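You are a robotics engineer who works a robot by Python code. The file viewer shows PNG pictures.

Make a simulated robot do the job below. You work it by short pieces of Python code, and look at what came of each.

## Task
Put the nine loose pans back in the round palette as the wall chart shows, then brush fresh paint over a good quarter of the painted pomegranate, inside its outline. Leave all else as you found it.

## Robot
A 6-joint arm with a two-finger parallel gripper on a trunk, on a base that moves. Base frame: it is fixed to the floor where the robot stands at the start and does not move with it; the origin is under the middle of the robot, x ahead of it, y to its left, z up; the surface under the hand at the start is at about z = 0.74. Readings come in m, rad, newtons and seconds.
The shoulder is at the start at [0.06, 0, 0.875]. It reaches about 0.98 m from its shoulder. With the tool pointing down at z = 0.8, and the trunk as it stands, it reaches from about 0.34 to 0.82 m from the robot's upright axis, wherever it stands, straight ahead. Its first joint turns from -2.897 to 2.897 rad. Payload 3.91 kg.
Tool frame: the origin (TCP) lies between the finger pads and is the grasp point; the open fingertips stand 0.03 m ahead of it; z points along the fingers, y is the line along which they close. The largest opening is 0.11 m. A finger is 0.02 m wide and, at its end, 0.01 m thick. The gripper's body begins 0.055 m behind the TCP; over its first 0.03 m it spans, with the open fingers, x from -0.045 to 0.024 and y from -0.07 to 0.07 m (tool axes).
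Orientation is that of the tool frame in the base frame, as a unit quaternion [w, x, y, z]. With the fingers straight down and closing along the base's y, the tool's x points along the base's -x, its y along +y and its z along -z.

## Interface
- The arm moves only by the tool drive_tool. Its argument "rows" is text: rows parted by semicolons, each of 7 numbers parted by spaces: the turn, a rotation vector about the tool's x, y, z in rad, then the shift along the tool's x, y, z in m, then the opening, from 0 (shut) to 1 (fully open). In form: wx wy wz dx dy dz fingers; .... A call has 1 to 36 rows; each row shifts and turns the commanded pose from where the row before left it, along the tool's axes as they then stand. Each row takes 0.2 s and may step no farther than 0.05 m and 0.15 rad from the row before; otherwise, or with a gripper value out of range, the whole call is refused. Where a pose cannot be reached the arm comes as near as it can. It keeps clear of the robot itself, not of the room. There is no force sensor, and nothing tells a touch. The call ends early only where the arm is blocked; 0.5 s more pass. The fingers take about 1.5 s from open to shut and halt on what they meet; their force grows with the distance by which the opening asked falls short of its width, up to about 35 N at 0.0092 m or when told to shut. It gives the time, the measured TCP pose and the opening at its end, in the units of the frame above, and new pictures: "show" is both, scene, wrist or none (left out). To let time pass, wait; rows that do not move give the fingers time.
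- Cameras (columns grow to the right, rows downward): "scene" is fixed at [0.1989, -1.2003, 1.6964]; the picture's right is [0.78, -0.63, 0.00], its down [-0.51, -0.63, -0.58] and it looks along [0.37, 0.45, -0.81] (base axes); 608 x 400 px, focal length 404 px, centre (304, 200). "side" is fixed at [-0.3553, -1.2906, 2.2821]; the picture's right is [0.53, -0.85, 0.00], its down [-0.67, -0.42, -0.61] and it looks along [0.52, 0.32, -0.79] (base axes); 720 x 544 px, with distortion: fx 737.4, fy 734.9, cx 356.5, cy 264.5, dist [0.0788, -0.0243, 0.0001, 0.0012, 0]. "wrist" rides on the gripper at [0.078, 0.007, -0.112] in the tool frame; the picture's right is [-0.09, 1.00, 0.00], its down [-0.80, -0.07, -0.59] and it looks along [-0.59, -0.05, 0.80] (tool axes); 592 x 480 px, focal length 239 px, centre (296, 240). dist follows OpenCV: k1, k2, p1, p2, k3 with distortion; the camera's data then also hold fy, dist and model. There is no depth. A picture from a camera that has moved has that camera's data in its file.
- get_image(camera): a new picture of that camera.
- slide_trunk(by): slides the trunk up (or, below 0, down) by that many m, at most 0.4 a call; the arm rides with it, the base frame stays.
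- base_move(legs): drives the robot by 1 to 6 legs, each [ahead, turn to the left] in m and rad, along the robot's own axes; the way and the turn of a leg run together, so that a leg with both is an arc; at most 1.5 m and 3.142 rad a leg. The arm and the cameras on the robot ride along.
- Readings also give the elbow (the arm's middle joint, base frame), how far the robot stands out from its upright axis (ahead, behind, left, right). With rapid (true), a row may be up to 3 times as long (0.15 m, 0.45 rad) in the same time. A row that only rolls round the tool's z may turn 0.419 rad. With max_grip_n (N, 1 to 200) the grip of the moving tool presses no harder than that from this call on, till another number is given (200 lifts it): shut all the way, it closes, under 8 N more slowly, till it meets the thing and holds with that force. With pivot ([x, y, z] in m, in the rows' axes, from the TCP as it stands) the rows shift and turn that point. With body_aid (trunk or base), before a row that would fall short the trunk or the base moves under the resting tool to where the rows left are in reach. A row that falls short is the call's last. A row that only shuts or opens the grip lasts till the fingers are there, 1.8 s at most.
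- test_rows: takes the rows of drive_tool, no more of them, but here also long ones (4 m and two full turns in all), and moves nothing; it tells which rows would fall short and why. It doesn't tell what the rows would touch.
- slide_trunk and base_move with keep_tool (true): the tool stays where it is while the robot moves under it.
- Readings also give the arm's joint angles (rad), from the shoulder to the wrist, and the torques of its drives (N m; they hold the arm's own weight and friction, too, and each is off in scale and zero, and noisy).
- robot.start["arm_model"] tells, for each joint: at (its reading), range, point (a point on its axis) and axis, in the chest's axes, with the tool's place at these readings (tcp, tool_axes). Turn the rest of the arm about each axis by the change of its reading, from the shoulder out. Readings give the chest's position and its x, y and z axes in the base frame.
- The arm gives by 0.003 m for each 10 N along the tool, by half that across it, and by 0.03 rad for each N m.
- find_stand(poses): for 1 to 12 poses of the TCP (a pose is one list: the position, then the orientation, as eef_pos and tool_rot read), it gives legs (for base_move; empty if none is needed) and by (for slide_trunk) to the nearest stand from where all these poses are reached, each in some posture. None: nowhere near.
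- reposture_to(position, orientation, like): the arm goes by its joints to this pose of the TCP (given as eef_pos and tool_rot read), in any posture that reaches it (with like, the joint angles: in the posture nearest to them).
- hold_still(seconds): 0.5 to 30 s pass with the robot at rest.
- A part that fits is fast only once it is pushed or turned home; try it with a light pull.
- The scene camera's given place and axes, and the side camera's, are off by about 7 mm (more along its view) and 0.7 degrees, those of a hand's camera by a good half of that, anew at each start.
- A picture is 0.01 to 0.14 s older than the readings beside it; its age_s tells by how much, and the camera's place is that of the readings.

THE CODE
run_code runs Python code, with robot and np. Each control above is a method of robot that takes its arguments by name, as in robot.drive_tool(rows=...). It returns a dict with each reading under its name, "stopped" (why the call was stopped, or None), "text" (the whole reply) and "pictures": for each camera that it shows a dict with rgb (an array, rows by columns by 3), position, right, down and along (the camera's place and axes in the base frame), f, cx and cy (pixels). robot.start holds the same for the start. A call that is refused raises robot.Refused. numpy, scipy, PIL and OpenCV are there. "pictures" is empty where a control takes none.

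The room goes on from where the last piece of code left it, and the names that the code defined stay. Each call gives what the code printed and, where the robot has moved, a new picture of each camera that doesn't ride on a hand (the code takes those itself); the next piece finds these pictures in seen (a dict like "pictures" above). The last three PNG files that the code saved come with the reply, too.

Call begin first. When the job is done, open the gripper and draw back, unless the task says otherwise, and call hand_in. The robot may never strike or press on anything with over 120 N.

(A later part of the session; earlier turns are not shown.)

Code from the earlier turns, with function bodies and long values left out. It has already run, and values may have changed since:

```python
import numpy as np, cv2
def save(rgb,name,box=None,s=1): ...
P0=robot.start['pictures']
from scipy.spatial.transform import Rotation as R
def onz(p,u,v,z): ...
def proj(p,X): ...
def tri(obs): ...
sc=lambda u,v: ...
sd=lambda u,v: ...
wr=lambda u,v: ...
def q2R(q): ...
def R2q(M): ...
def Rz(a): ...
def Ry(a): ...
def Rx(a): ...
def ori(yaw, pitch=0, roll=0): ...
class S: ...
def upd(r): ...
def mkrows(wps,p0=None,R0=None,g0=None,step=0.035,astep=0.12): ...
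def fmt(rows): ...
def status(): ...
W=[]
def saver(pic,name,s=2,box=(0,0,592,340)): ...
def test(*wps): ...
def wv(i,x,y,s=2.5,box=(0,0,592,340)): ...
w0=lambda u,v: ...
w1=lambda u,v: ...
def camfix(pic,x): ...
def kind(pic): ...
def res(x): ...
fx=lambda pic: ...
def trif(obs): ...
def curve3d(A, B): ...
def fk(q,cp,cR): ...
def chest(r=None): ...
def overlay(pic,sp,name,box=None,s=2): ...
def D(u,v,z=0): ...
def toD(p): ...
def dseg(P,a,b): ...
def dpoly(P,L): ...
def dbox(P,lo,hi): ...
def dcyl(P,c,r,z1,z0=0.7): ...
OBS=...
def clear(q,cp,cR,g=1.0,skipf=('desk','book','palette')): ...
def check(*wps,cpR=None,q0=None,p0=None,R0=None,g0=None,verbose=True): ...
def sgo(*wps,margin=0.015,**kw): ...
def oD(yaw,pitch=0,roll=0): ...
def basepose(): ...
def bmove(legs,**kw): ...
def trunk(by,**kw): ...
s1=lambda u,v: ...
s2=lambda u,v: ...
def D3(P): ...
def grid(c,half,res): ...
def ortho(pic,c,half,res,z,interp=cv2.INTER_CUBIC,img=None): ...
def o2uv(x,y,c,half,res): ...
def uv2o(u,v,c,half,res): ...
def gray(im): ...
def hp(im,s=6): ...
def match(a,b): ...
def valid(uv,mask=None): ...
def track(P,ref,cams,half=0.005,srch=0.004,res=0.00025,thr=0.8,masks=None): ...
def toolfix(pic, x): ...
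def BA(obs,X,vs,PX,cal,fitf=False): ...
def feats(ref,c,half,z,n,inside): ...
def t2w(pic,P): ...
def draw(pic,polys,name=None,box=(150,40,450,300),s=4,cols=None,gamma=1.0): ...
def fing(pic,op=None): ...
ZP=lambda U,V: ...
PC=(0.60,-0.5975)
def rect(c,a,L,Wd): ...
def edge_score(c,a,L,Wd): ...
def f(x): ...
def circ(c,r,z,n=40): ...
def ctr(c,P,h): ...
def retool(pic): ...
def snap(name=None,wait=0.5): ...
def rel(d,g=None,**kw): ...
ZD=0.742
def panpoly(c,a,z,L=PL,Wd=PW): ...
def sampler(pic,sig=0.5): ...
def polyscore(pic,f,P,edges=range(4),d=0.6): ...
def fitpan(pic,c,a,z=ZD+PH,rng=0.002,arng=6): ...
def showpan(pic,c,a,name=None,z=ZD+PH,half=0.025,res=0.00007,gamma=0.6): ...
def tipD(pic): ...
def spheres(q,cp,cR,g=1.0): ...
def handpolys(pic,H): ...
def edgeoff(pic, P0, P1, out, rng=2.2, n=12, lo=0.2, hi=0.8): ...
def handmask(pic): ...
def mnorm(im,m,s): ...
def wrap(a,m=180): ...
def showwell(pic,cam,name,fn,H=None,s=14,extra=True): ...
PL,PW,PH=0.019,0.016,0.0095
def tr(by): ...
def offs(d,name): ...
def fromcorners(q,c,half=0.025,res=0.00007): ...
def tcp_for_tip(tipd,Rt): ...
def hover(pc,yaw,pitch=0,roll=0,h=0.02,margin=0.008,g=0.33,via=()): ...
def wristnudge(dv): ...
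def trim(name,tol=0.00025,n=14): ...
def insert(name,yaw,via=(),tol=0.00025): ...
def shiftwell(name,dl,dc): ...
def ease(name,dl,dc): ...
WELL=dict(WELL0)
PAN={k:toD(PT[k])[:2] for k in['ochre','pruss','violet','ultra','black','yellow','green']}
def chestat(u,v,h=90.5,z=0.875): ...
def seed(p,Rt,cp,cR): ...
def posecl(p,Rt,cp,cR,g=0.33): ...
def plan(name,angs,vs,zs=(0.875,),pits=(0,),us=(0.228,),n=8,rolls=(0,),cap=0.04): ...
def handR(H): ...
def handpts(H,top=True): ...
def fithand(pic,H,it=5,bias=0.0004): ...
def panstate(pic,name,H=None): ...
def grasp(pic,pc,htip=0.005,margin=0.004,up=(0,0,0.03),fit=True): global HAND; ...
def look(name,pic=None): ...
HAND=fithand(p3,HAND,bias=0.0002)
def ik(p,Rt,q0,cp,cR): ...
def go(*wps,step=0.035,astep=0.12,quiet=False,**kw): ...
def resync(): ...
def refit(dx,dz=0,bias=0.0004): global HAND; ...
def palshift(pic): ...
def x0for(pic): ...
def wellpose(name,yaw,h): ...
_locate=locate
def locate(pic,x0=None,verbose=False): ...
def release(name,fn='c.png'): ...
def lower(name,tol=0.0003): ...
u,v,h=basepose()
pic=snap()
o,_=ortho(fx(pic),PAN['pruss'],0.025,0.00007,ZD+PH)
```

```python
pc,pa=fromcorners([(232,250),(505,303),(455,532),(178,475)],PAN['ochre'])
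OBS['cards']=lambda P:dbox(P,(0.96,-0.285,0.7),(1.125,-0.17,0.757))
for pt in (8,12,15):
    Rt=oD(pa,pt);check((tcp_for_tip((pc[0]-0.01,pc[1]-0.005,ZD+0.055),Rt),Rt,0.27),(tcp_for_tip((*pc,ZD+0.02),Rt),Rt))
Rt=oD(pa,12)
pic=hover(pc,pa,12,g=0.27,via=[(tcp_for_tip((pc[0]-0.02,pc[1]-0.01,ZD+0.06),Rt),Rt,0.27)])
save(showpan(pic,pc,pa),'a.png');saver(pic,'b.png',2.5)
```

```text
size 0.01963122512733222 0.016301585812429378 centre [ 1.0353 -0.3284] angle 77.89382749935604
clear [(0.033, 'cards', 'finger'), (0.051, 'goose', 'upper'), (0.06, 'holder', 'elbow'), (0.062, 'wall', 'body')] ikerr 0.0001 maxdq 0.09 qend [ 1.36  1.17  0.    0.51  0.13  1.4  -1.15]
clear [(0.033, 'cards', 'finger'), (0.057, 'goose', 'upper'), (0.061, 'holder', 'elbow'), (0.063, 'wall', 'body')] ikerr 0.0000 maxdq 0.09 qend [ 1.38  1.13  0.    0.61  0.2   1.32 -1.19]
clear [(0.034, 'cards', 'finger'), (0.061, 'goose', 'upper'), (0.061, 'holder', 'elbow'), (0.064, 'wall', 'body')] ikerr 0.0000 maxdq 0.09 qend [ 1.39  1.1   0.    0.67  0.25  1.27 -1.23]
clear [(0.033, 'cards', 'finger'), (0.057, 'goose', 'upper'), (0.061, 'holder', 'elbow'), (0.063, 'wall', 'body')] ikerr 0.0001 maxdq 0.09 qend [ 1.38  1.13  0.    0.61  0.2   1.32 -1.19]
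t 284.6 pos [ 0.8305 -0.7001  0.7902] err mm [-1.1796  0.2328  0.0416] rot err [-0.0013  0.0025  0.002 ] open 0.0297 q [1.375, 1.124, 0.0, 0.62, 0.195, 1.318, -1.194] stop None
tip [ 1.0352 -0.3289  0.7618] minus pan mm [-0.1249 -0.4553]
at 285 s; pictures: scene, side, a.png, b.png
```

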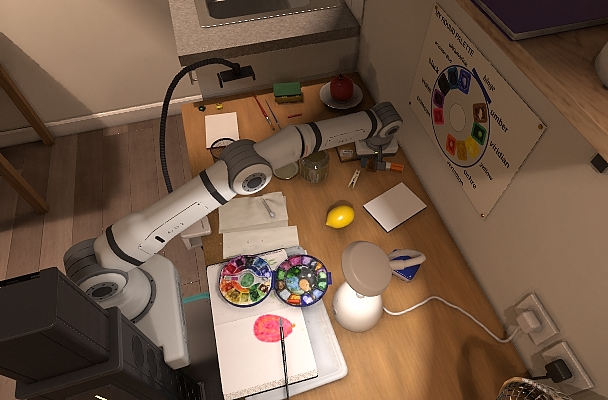

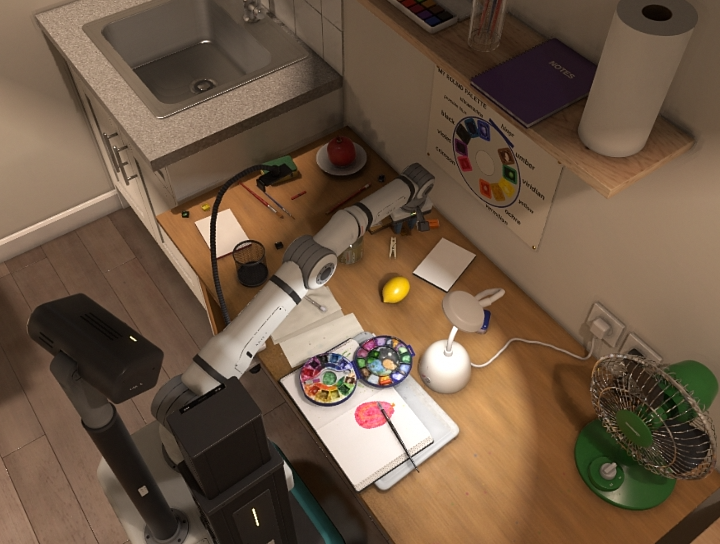

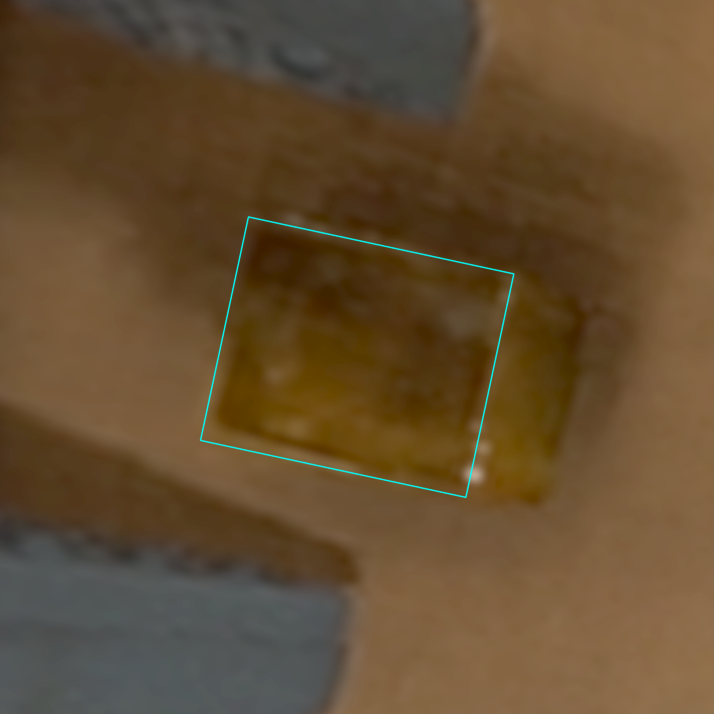

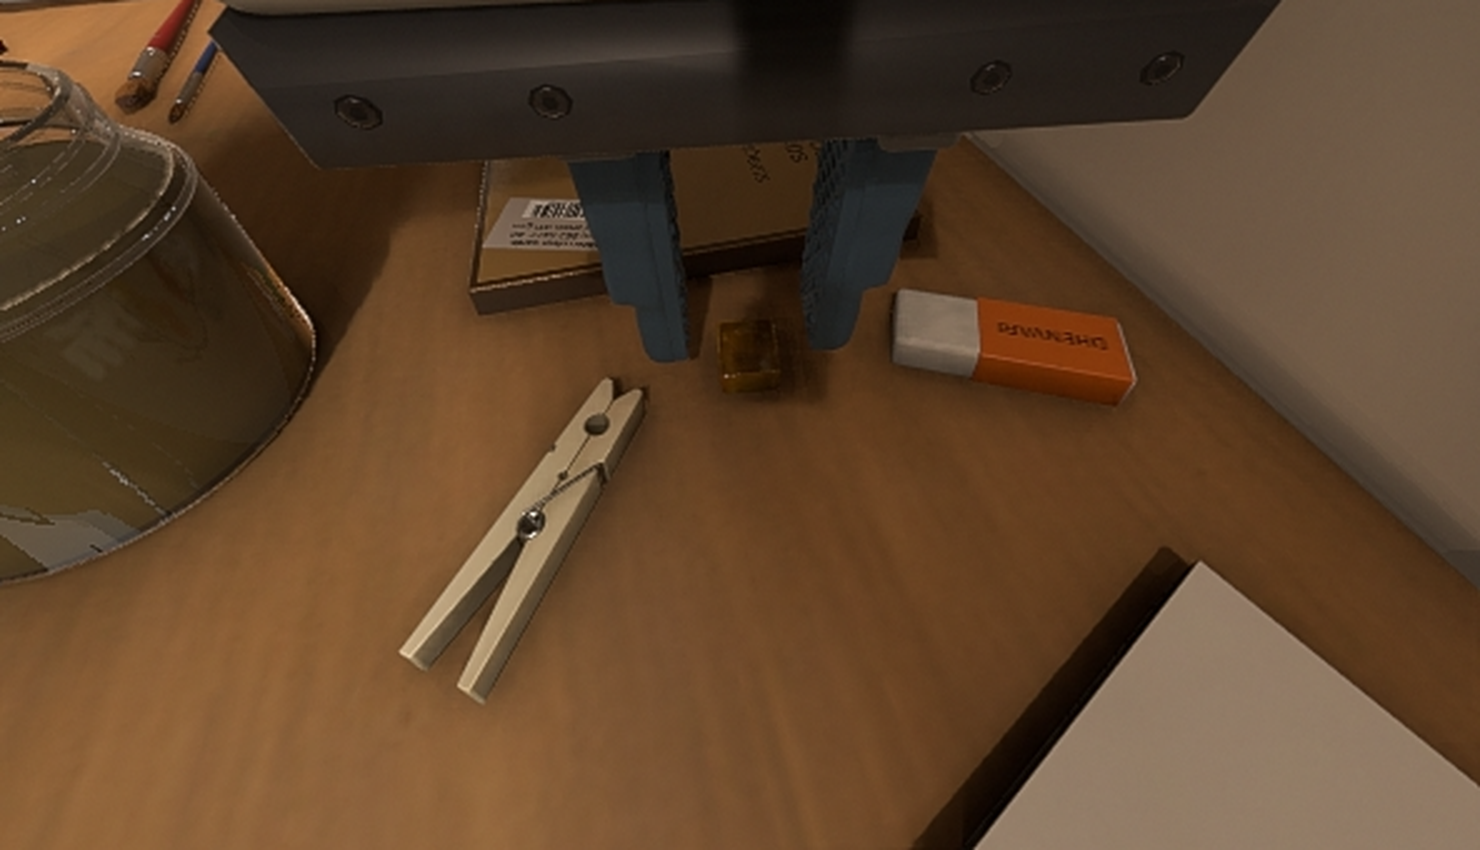

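```python
go((S.p,S.R,0.225),quiet=True)
p3=grasp(pic,pc+[0.0002,-0.0004],htip=0.0062)
```

```text
clear [(0.032, 'cards', 'finger'), (0.056, 'goose', 'upper'), (0.059, 'jar', 'body'), (0.063, 'wall', 'body')] ikerr 0.0001 maxdq 0.03 qend [ 1.38  1.14  0.    0.63  0.2   1.29 -1.2 ]
tip z over desk mm [5.3127 5.3308 5.7106 6.479 ] opening 0.0159 [-0.21, -30.71, 0.07, -8.39, 0.21, -0.11, 0.05] [-0.24, -30.68, 0.2, -8.11, 0.19, -0.04, -0.01]
clear [(0.036, 'cards', 'finger'), (0.057, 'goose', 'upper'), (0.063, 'wall', 'body'), (0.066, 'jar', 'body')] ikerr 0.0000 maxdq 0.04 qend [ 1.38  1.12  0.    0.57  0.2   1.36 -1.19]
opening 0.0159 pitch 11.906205736561821
edges px far/near -0.21 -0.22 edge skew deg [-0.5 -0.3]
HAND [-0.0013  0.0004  0.035   0.     11.9062]
at 290 s; pictures: scene, side, a.png
```

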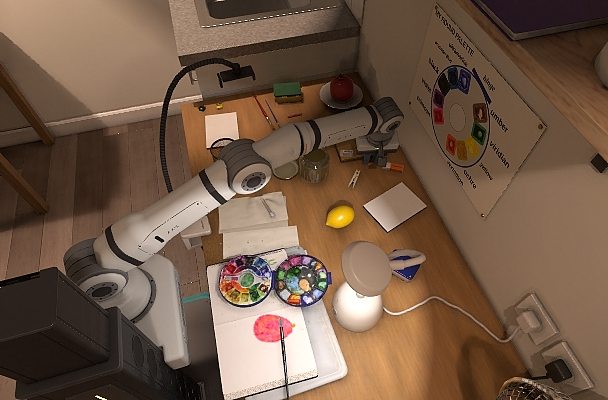

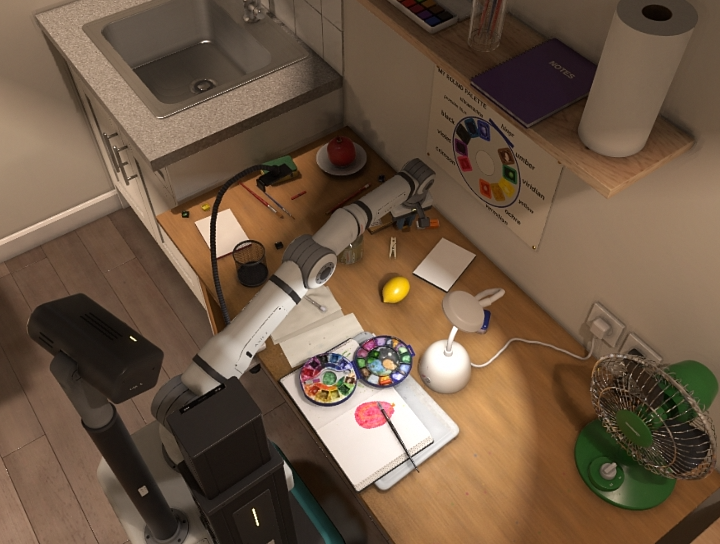

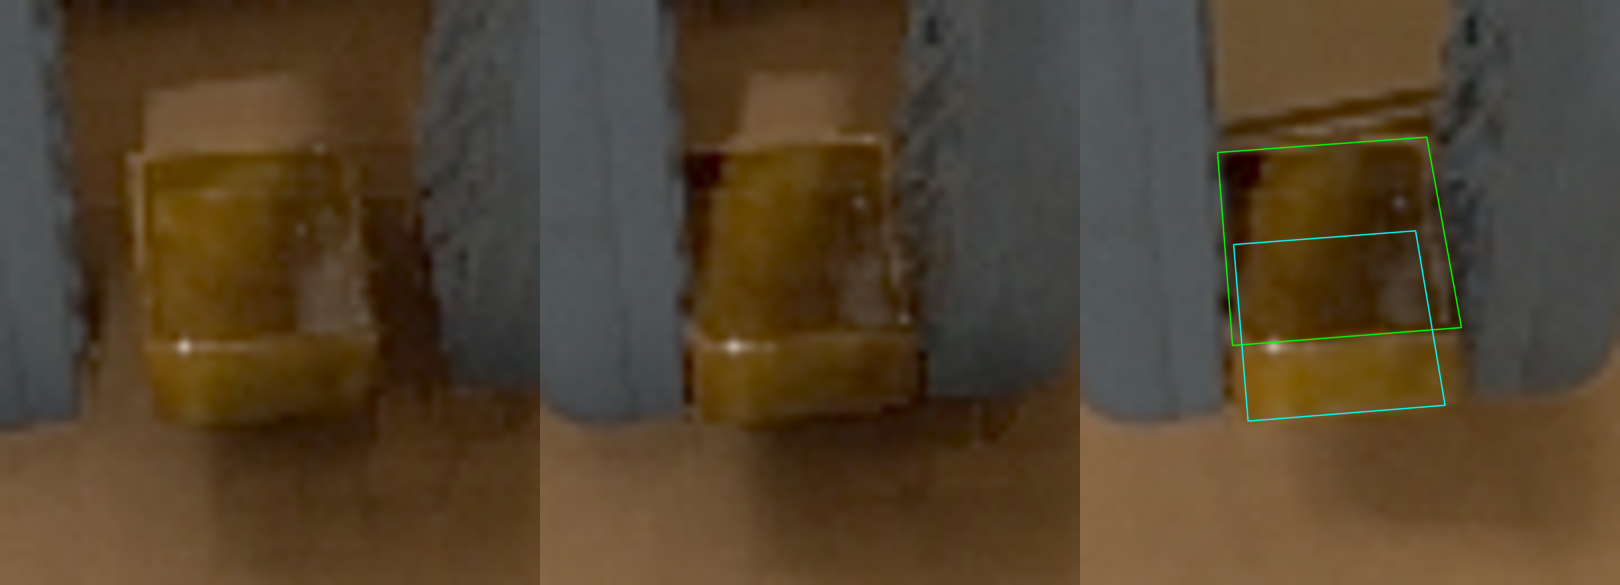

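```python
sgo((D(1.0,-0.37,0.87),S.R),(D(0.88,-0.50,0.90),oD(40,12)),(D(0.72,-0.52,0.88),oD(0,12)),(D(0.68,-0.50,0.85),oD(-60,12)),margin=0.02)
S.hp=snap();refit(0,0,bias=0.0005)
p_,Rt=wellpose('ochre',WELL['ochre'][1],0.009)
wps=[(D(0.64,-0.58,0.86),oD(-100,12)),(p_+[0,0,0.04],Rt),(p_-[0,0,0.008],Rt)]
check(*wps);print(test(*wps))
```

```text
clear [(0.056, 'cards', 'finger'), (0.061, 'goose', 'upper'), (0.063, 'lemon', 'finger'), (0.069, 'wall', 'body')] ikerr 0.0000 maxdq 0.13 qend [ 1.4   0.09  0.    2.22 -0.28  0.78  1.43]
t 295.7 pos [ 0.4405 -0.7185  0.8507] err mm [-0.984  0.874  0.7  ] rot err [ 0.0006  0.0014 -0.0021] open 0.0159 q [1.398, 0.091, 0.0, 2.224, -0.283, 0.78, 1.431] stop None
edges px far/near -0.32 -0.32 edge skew deg [-0.7  0. ]
[-0.0014  0.0004  0.035   0.     11.9062]
clear [(0.079, 'palette', 'body'), (0.097, 'book', 'body'), (0.106, 'holder', 'wrist'), (0.107, 'clamp', 'shoulder')] ikerr 0.0000 maxdq 0.06 qend [ 1.78  0.06  0.    2.41 -0.23  0.82  2.4 ]
every row is in reach
at 296 s; pictures: scene, side, a.png
```

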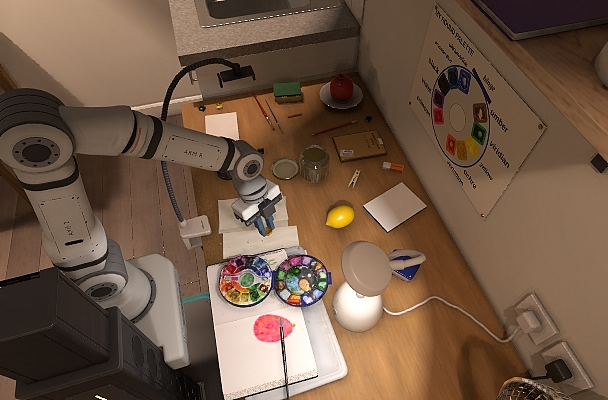

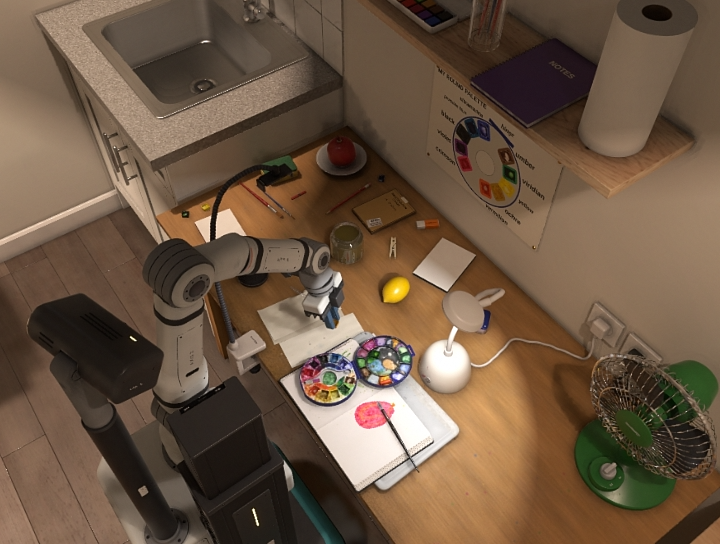

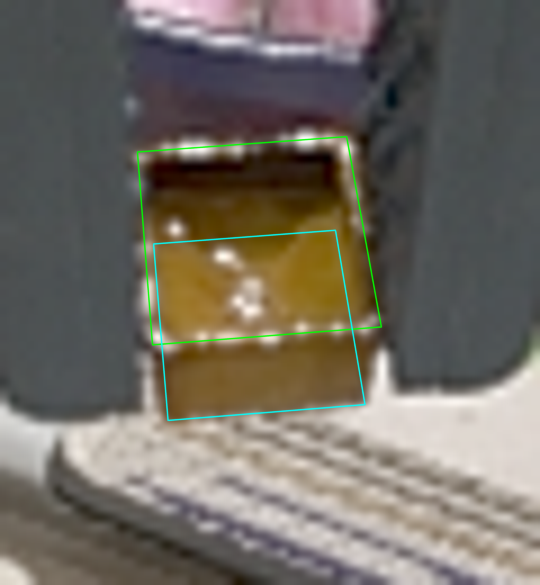

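```python
ok=insert('ochre',WELL['ochre'][1],via=[(D(0.64,-0.58,0.86),oD(-100,12))],tol=0.0003)
if ok: release('ochre')
```

```text
clear [(0.087, 'palette', 'body'), (0.105, 'book', 'body'), (0.106, 'holder', 'wrist'), (0.107, 'clamp', 'shoulder')] ikerr 0.0000 maxdq 0.06 qend [ 1.78  0.04  0.    2.4  -0.22  0.84  2.39]
ochre long -0.12 cross 0.31 | bottom 9.09 | tip 12.95 | yaw 0.31 tilt 0.0 0.2
ochre long 0.26 cross 0.14 | bottom 3.32 | tip 7.18 | yaw -0.19 tilt 0.0 0.2
ochre long 0.26 cross 0.25 | bottom -1.58 | tip 2.29 | yaw -0.22 tilt 0.0 0.2
   dtorque [-0.05 -0.36]
in
palette shift [ 5.7511 -1.5697  0.0962] -2.03024458539839
at 307 s; pictures: scene, side, b.png, c.png
```

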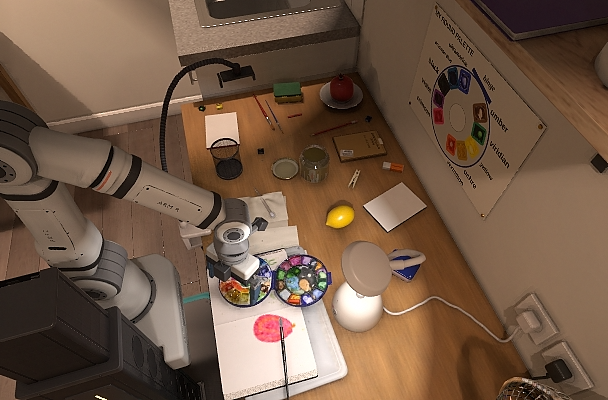

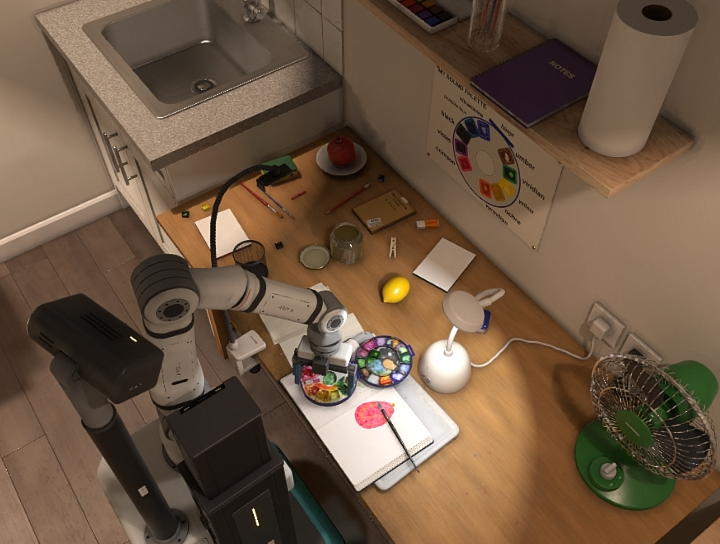

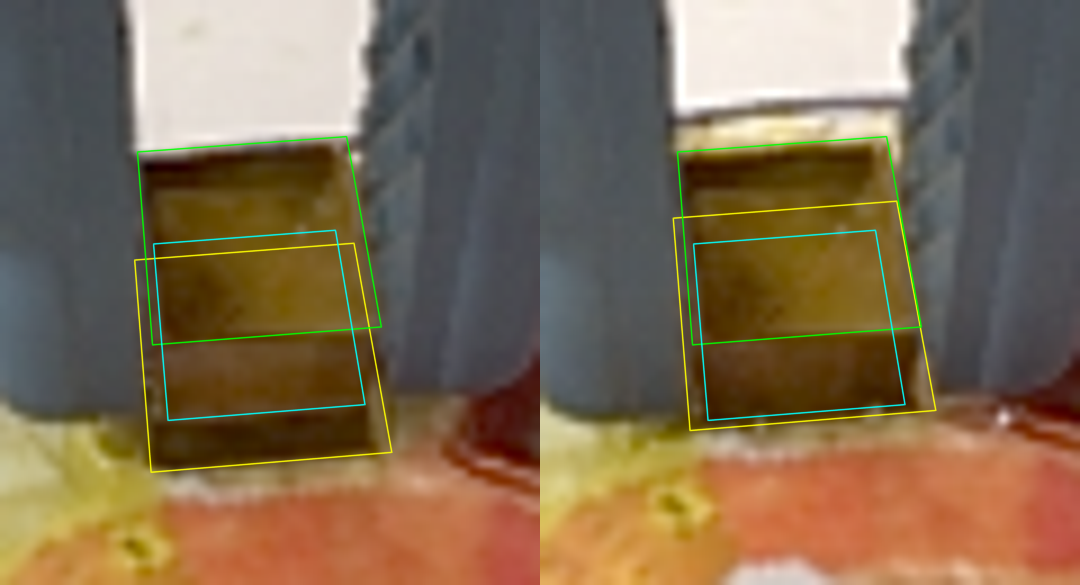

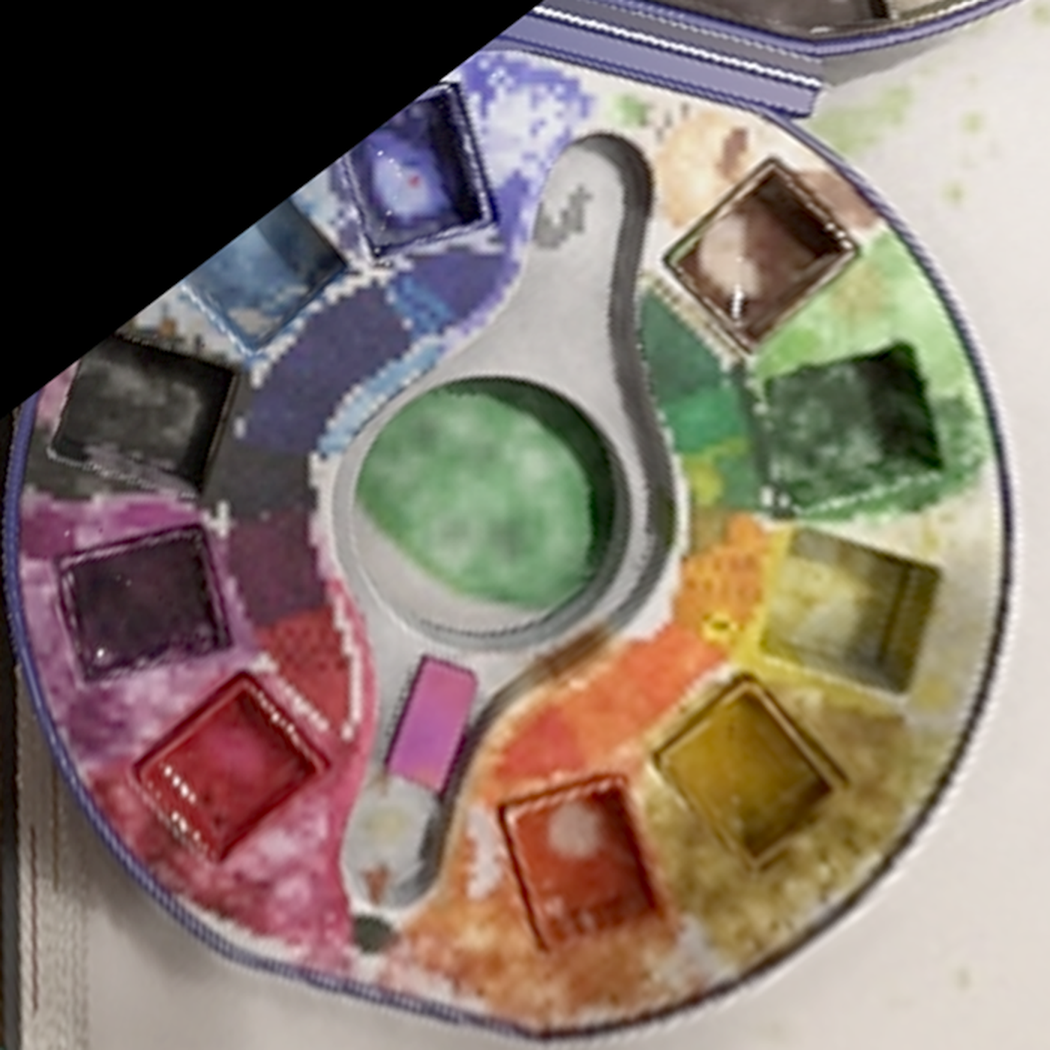

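```python
def carry(yaw=0,g=None):
    u,v,h=basepose();return (D(0.72,v+0.06,1.29),oD(yaw,20),g)
sgo((D(0.63,-0.62,0.90),oD(-90,5),0.33),(D(0.66,-0.60,1.0),oD(-20,5)),(D(0.68,-0.58,1.2),oD(0,18)),carry())
plan('pruss',[42],[-0.32,-0.28,-0.24],zs=(0.875,0.95),pits=(20,25,30,35),us=(0.29,),n=10,cap=0.03)
plan('black',[-9,171,81,-99],[-0.32,-0.28,-0.24],zs=(0.875,0.95),pits=(0,),us=(0.29,),n=6)
plan('yellow',[5,185,95,-85],[-0.32,-0.28,-0.24],zs=(0.875,),pits=(0,10),us=(0.29,),n=6)
```

```text
clear [(0.107, 'clamp', 'shoulder'), (0.109, 'palette', 'body'), (0.13, 'book', 'body'), (0.133, 'lamphead', 'wrist')] ikerr 0.0000 maxdq 0.09 qend [ 1.58  0.02  0.    1.06 -0.    1.71  0.  ]
t 313.5 pos [ 0.4657 -0.7659  1.2897] err mm [-1.076 -2.544 -0.3  ] rot err [-0.      0.005  -0.0019] open 0.0369 q [1.59, 0.026, 0.0, 1.061, 0.002, 1.709, -0.005] stop None
pruss
   (0.008, 'cards', 'finger') 0.29 -0.32 0.95 42 20 0 [ 1.48  1.33  0.    0.45  0.23  1.08 -0.71]
   (0.008, 'cards', 'finger') 0.29 -0.28 0.95 42 20 0 [ 1.53  1.31  0.    0.5   0.25  1.07 -0.78]
   (0.008, 'cards', 'finger') 0.29 -0.24 0.95 42 20 0 [ 1.59  1.3   0.    0.52  0.26  1.08 -0.84]
   (0.006, 'cards', 'finger') 0.29 -0.32 0.875 42 25 0 [ 1.5   1.16  0.    0.61  0.3   1.03 -0.76]
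   (0.006, 'cards', 'finger') 0.29 -0.32 0.95 42 25 0 [ 1.5   1.24  0.    0.67  0.33  0.91 -0.81]
   (0.006, 'cards', 'finger') 0.29 -0.28 0.875 42 25 0 [ 1.55  1.15  0.    0.64  0.32  1.03 -0.83]
   (0.006, 'cards', 'finger') 0.29 -0.28 0.95 42 25 0 [ 1.55  1.22  0.    0.69  0.35  0.91 -0.88]
   (0.006, 'cards', 'finger') 0.29 -0.24 0.875 42 25 0 [ 1.6   1.15  0.    0.64  0.34  1.05 -0.88]
   (0.006, 'cards', 'finger') 0.29 -0.24 0.95 42 25 0 [ 1.6   1.22  0.    0.69  0.37  0.93 -0.94]
   (0.004, 'cards', 'finger') 0.29 -0.32 0.875 42 30 0 [ 1.51  1.1   0.    0.77  0.41  0.89 -0.86]
black
   (0.032, 'cup', 'body') 0.29 -0.24 0.875 -9 0 0 [ 1.56  0.35  0.    2.08 -0.    0.71  0.18]
   (0.032, 'cup', 'body') 0.29 -0.24 0.95 -9 0 0 [ 1.56  0.5   0.    2.11 -0.    0.53  0.18]
   (0.025, 'goose', 'elbow') 0.29 -0.28 0.95 -9 0 0 [ 1.47  0.5   0.    2.11 -0.    0.53  0.27]
   (0.018, 'goose', 'elbow') 0.29 -0.28 0.875 -9 0 0 [ 1.47  0.36  0.    2.07 -0.    0.72  0.27]
   (0.014, 'goose', 'elbow') 0.29 -0.32 0.95 -9 0 0 [ 1.38  0.51  0.    2.09 -0.    0.54  0.35]
   (0.014, 'goose', 'elbow') 0.29 -0.32 0.95 171 0 0 [ 1.38  0.52  0.    2.08 -0.    0.54 -2.79]
yellow
   (0.048, 'counter', 'motor') 0.29 -0.32 0.875 95 10 0 [ 0.9   0.38  0.    2.04  0.25  0.64 -1.17]
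   (0.048, 'counter', 'motor') 0.29 -0.28 0.875 95 10 0 [ 0.97  0.34  0.    2.11  0.26  0.62 -1.26]
   (0.048, 'counter', 'motor') 0.29 -0.24 0.875 95 10 0 [ 1.05  0.3   0.    2.18  0.28  0.61 -1.36]
   (0.031, 'counter', 'motor') 0.29 -0.32 0.875 95 0 0 [ 0.83  0.42  0.    1.96 -0.    0.76 -0.91]
   (0.031, 'counter', 'motor') 0.29 -0.28 0.875 95 0 0 [ 0.9   0.37  0.    2.04 -0.    0.72 -0.97]
   (0.031, 'counter', 'motor') 0.29 -0.24 0.875 95 0 0 [ 0.97  0.33  0.    2.12 -0.    0.7  -1.05]
at 313 s; pictures: scene, side
```

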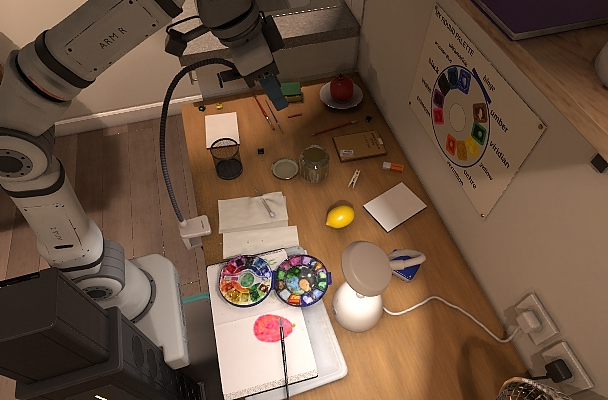

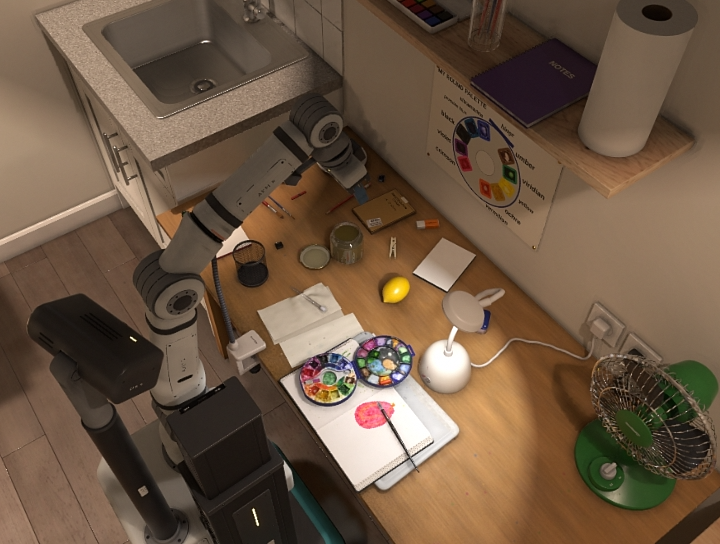

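```python
io=[i for i,w_ in enumerate(W) if abs(w_['open']-0.0658)<0.001 and toD(w_['tp'])[0]>1.0][0]
CP=np.array([toD(onz(fx(W[io]),*wv(io,*q)[1:],0.755)) for q in[(462,318),(658,348),(470,735),(167,642)]]);print(CP)
PE=np.array([toD(onz(fx(W[io]),*wv(io,*q)[1:],0.746)) for q in[(293,375),(0,712)]]);print(PE)
print('plate',toD(onz(fx(W[io]),*wv(io,214,283)[1:],0.762)))
def dprism(P,C,z1):
    d=np.array([cv2.pointPolygonTest(C[:,:2].astype(np.float32)*1000,(float(a*1000),float(b*1000)),True) for a,b in P[:,:2]])/-1000;b=P[:,2]-z1
    return np.hypot(np.maximum(d,0),np.maximum(b,0))+np.minimum(np.maximum(d,b),0)
OBS['cards']=lambda P:dprism(P,CP,0.756)
OBS['pencil']=lambda P:dseg(P,PE[0],PE[1])-0.004
u,v,h=basepose()
r=bmove([(-0.25-v,0)])
```

```text
[[ 1.1139 -0.1927  0.755 ]
 [ 1.1087 -0.2948  0.755 ]
 [ 0.962  -0.2865  0.755 ]
 [ 0.967  -0.1839  0.755 ]]
[[ 1.0741 -0.127   0.746 ]
 [ 0.9452 -0.1439  0.746 ]]
plate [ 1.1123 -0.0538  0.762 ]
base [ 0.2892 -0.2433 90.6886] [0.1752, -0.3329, 1.192] stop None tcpD [ 0.7149 -0.1859  1.29  ]
at 316 s; pictures: scene, side
```

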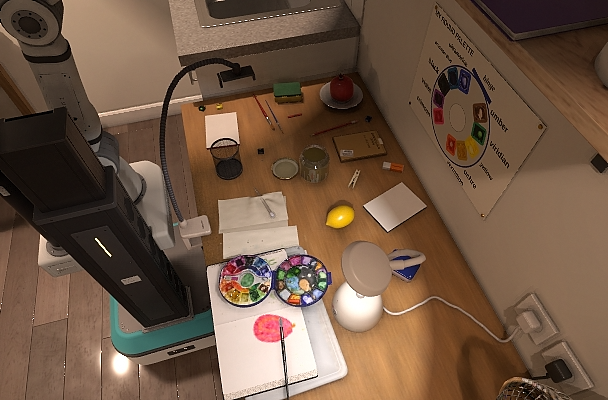

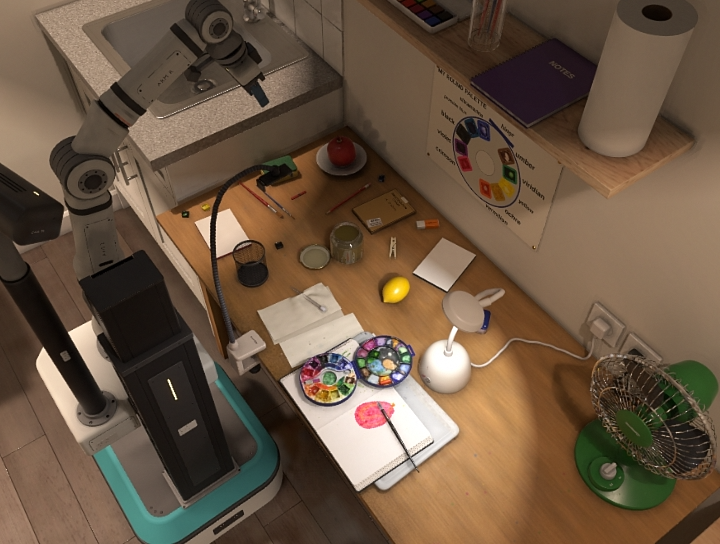

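```python
Rt=oD(42,25)
sgo((D(0.72,-0.09,1.26),oD(0,20),0.3),(D(0.78,-0.07,1.03),oD(10,15)),(D(0.98,-0.12,0.93),oD(30,22)),(tcp_for_tip((1.10,-0.137,ZD+0.05),Rt),Rt),margin=0.02)
pic=snap();look('pruss')
```

```text
clear [(0.017, 'holder', 'upper'), (0.018, 'goose', 'upper'), (0.036, 'wall', 'body'), (0.039, 'pencil', 'finger')] ikerr 0.0001 maxdq 0.11 qend [ 1.61  1.06  0.    0.71  0.34  1.07 -0.88]
Traceback (most recent call last):
  File "code66", line 3, in <module>
    sgo((D(0.72,-0.09,1.26),oD(0,20),0.3),(D(0.78,-0.07,1.03),oD(10,15)),(D(0.98,-0.12,0.93),oD(30,22)),(tcp_for_tip((1.10,-0.137,ZD+0.05),Rt),Rt),margin=0.02)
    ~~~^^^^^^^^^^^^^^^^^^^^^^^^^^^^^^^^^^^^^^^^^^^^^^^^^^^^^^^^^^^^^^^^^^^^^^^^^^^^^^^^^^^^^^^^^^^^^^^^^^^^^^^^^^^^^^^^^^^^^^^^^^^^^^^^^^^^^^^^^^^^^^^^^^^^^^^^
  File "code8", line 48, in sgo
    if d<margin or e>0.002 or dq>0.45: raise RuntimeError('unsafe')
                                       ^^^^^^^^^^^^^^^^^^^^^^^^^^^^
RuntimeError: unsafe
at 316 s; pictures: none, as the robot has not moved
```

```python
endp=(tcp_for_tip((1.10,-0.137,ZD+0.05),Rt),Rt)
A_=[(D(0.72,-0.06,1.26),oD(0,20),0.3),(D(0.78,-0.04,1.03),oD(0,15)),(D(1.03,-0.04,0.93),oD(0,20)),(D(1.075,-0.10,0.87),oD(15,22)),endp]
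for k in range(1,len(A_)+1): check(*A_[:k])
print('end only',posecl(*endp,*chest())[0],clear(posecl(*endp,*chest())[1],*chest(),0.3)[:4])
```

```text
clear [(0.12, 'holder', 'finger'), (0.128, 'goose', 'finger'), (0.145, 'desk', 'shoulder'), (0.156, 'clamp', 'shoulder')] ikerr 0.0000 maxdq 0.05 qend [ 1.25  0.04  0.    1.14 -0.11  1.63  0.3 ]
clear [(0.12, 'holder', 'finger'), (0.128, 'goose', 'finger'), (0.145, 'desk', 'shoulder'), (0.156, 'clamp', 'shoulder')] ikerr 0.0000 maxdq 0.06 qend [ 1.27  0.14  0.    1.65 -0.09  1.11  0.35]
clear [(0.044, 'brack', 'wrist'), (0.058, 'pom', 'finger'), (0.077, 'goose', 'upper'), (0.09, 'holder', 'upper')] ikerr 0.0001 maxdq 0.09 qend [ 1.37  0.81  0.    0.88 -0.08  1.11  0.23]
clear [(0.019, 'pom', 'finger'), (0.044, 'brack', 'wrist'), (0.051, 'holder', 'upper'), (0.066, 'goose', 'upper')] ikerr 0.0001 maxdq 0.09 qend [ 1.49  0.93  0.    0.81  0.08  1.02 -0.2 ]
clear [(0.019, 'pom', 'finger'), (0.033, 'holder', 'elbow'), (0.036, 'wall', 'body'), (0.039, 'pencil', 'finger')] ikerr 0.0001 maxdq 0.12 qend [ 1.61  1.06  0.    0.71  0.34  1.07 -0.88]
end only (0.033, 'holder', 'elbow') [(0.033, 'holder', 'elbow'), (0.036, 'wall', 'body'), (0.039, 'pencil', 'finger'), (0.046, 'cards', 'finger')]
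at 316 s; pictures: none, as the robot has not moved
```

```python
A_=[(D(0.72,-0.06,1.26),oD(0,20),0.3),(D(0.78,-0.04,1.03),oD(0,15)),(D(1.03,-0.05,0.93),oD(0,20)),(D(1.075,-0.115,0.89),oD(15,22)),endp]
sgo(*A_,margin=0.02)
pic=snap();look('pruss')
```

```text
clear [(0.031, 'holder', 'upper'), (0.036, 'wall', 'body'), (0.039, 'pencil', 'finger'), (0.039, 'pom', 'finger')] ikerr 0.0000 maxdq 0.11 qend [ 1.61  1.06  0.    0.71  0.34  1.07 -0.88]
t 321.9 pos [ 0.9551 -0.545   0.8169] err mm [ 0.0351  1.2308 -0.9603] rot err [ 0.0017 -0.0036  0.0016] open 0.0326 q [1.609, 1.059, 0.0, 0.716, 0.344, 1.063, -0.883] stop None
at 322 s; pictures: scene, side, a.png, b.png
```

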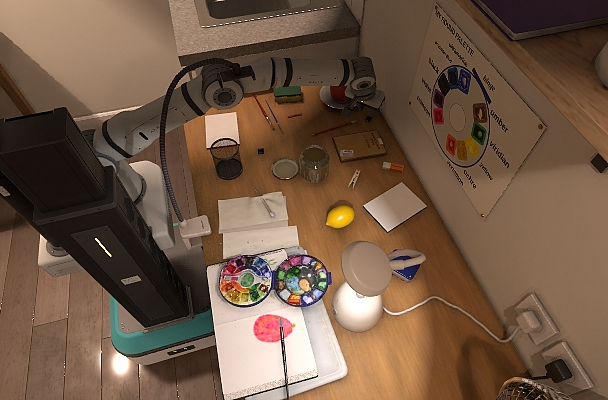

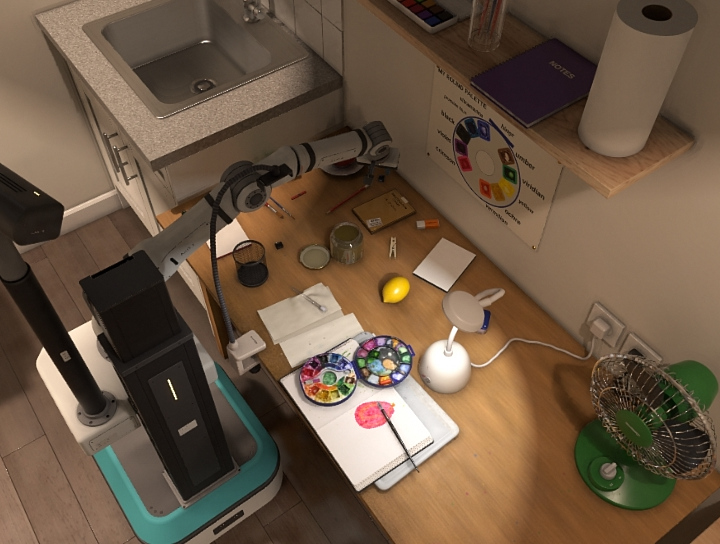

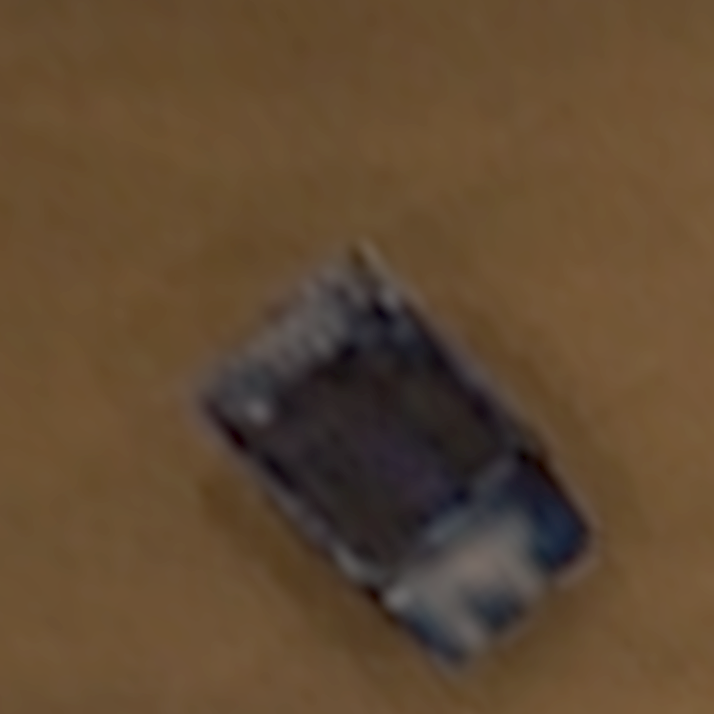

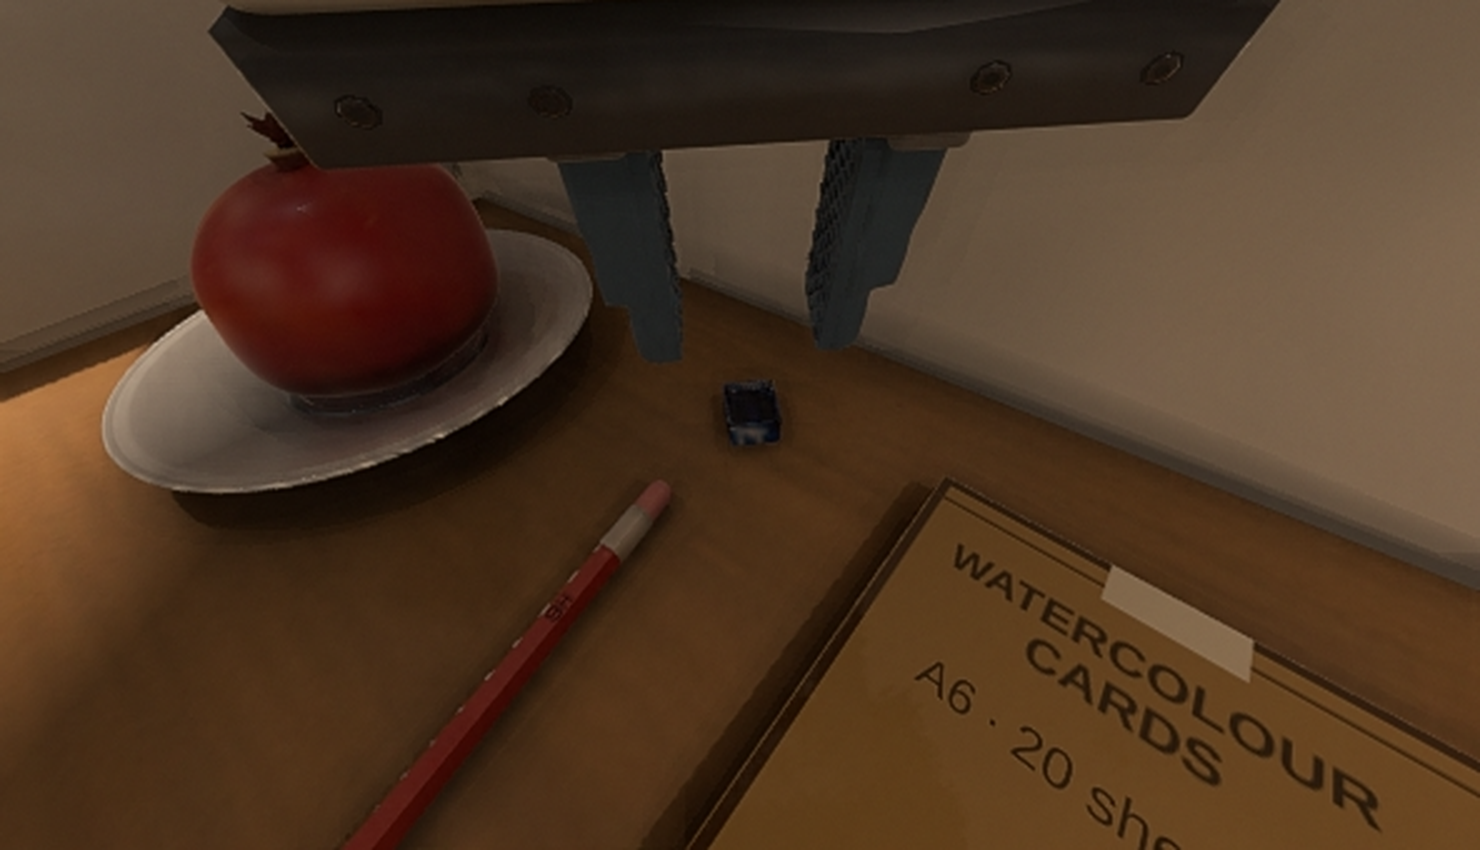

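```python
pc,pa=fromcorners([(358,240),(535,445),(365,592),(187,390)],PAN['pruss'])
fw=np.array([np.cos(np.radians(pa)),np.sin(np.radians(pa))])
pic=hover(pc+fw*0.002,pa,23,g=0.25,h=0.022,margin=0.012)
save(showpan(pic,pc,pa),'a.png');saver(pic,'b.png',2.5)
```

```text
size 0.018902397996021527 0.015827199689142774 centre [ 1.1088 -0.1306] angle 41.07545903520693
clear [(0.019, 'pencil', 'finger'), (0.024, 'wall', 'body'), (0.034, 'pom', 'finger'), (0.038, 'cards', 'finger')] ikerr 0.0001 maxdq 0.07 qend [ 1.59  1.16  0.    0.59  0.29  1.11 -0.82]
t 323.4 pos [ 0.9695 -0.5416  0.7887] err mm [ 1.2273  0.9103 -1.6039] rot err [ 0.0033 -0.0004  0.0065] open 0.0287 q [1.59, 1.166, 0.0, 0.571, 0.297, 1.117, -0.822] stop None
tip [ 1.112  -0.131   0.7612] minus pan mm [ 1.7045 -1.6539]
at 324 s; pictures: scene, side, a.png, b.png
```

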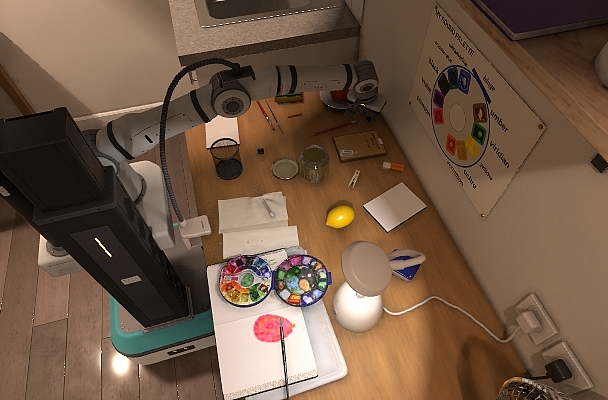

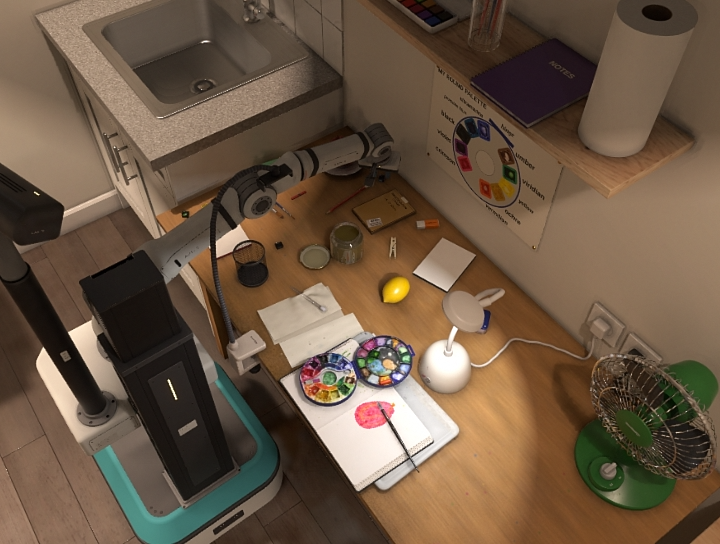

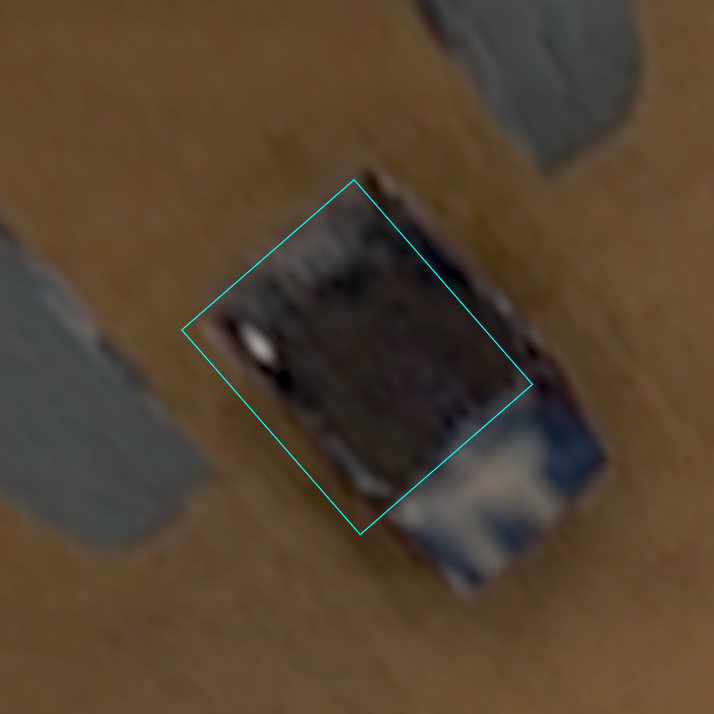

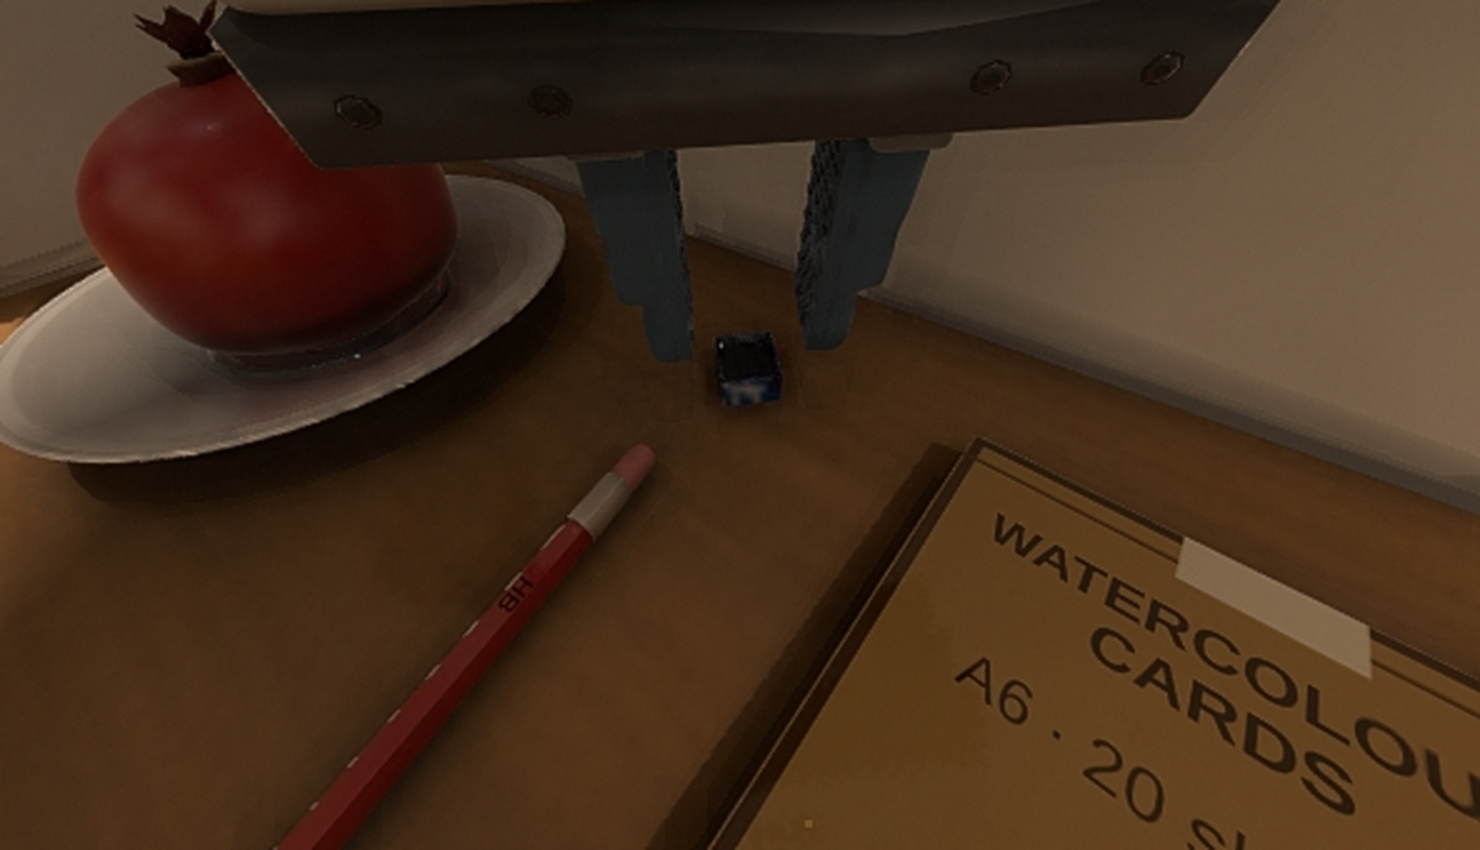

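```python
S.zoff=-0.001
p3=grasp(pic,pc+[0.0009,-0.0011]+fw*0.002,htip=0.0073,up=D(-0.008,-0.005,0.03),margin=0.005)
S.zoff=0
```

```text
clear [(0.01, 'pencil', 'finger'), (0.025, 'wall', 'body'), (0.03, 'cards', 'finger'), (0.032, 'pom', 'finger')] ikerr 0.0001 maxdq 0.03 qend [ 1.59  1.16  0.    0.62  0.3   1.08 -0.83]
tip z over desk mm [7.7919 8.515  7.6017 8.6573] opening 0.0158 [-0.27, -31.2, -0.16, -9.16, 0.24, -0.28, 0.04] [0.1, -30.98, -0.12, -8.97, 0.26, -0.31, -0.02]
clear [(0.023, 'pencil', 'finger'), (0.029, 'wall', 'body'), (0.045, 'cards', 'finger'), (0.046, 'holder', 'elbow')] ikerr 0.0000 maxdq 0.03 qend [ 1.6   1.1   0.    0.66  0.3   1.1  -0.83]
opening 0.0158 pitch 23.120282534979438
edges px far/near -0.3 -0.24 edge skew deg [0.6 2.8]
HAND [ 0.0029  0.0004  0.0364  0.     23.1203]
at 329 s; pictures: scene, side, a.png
```

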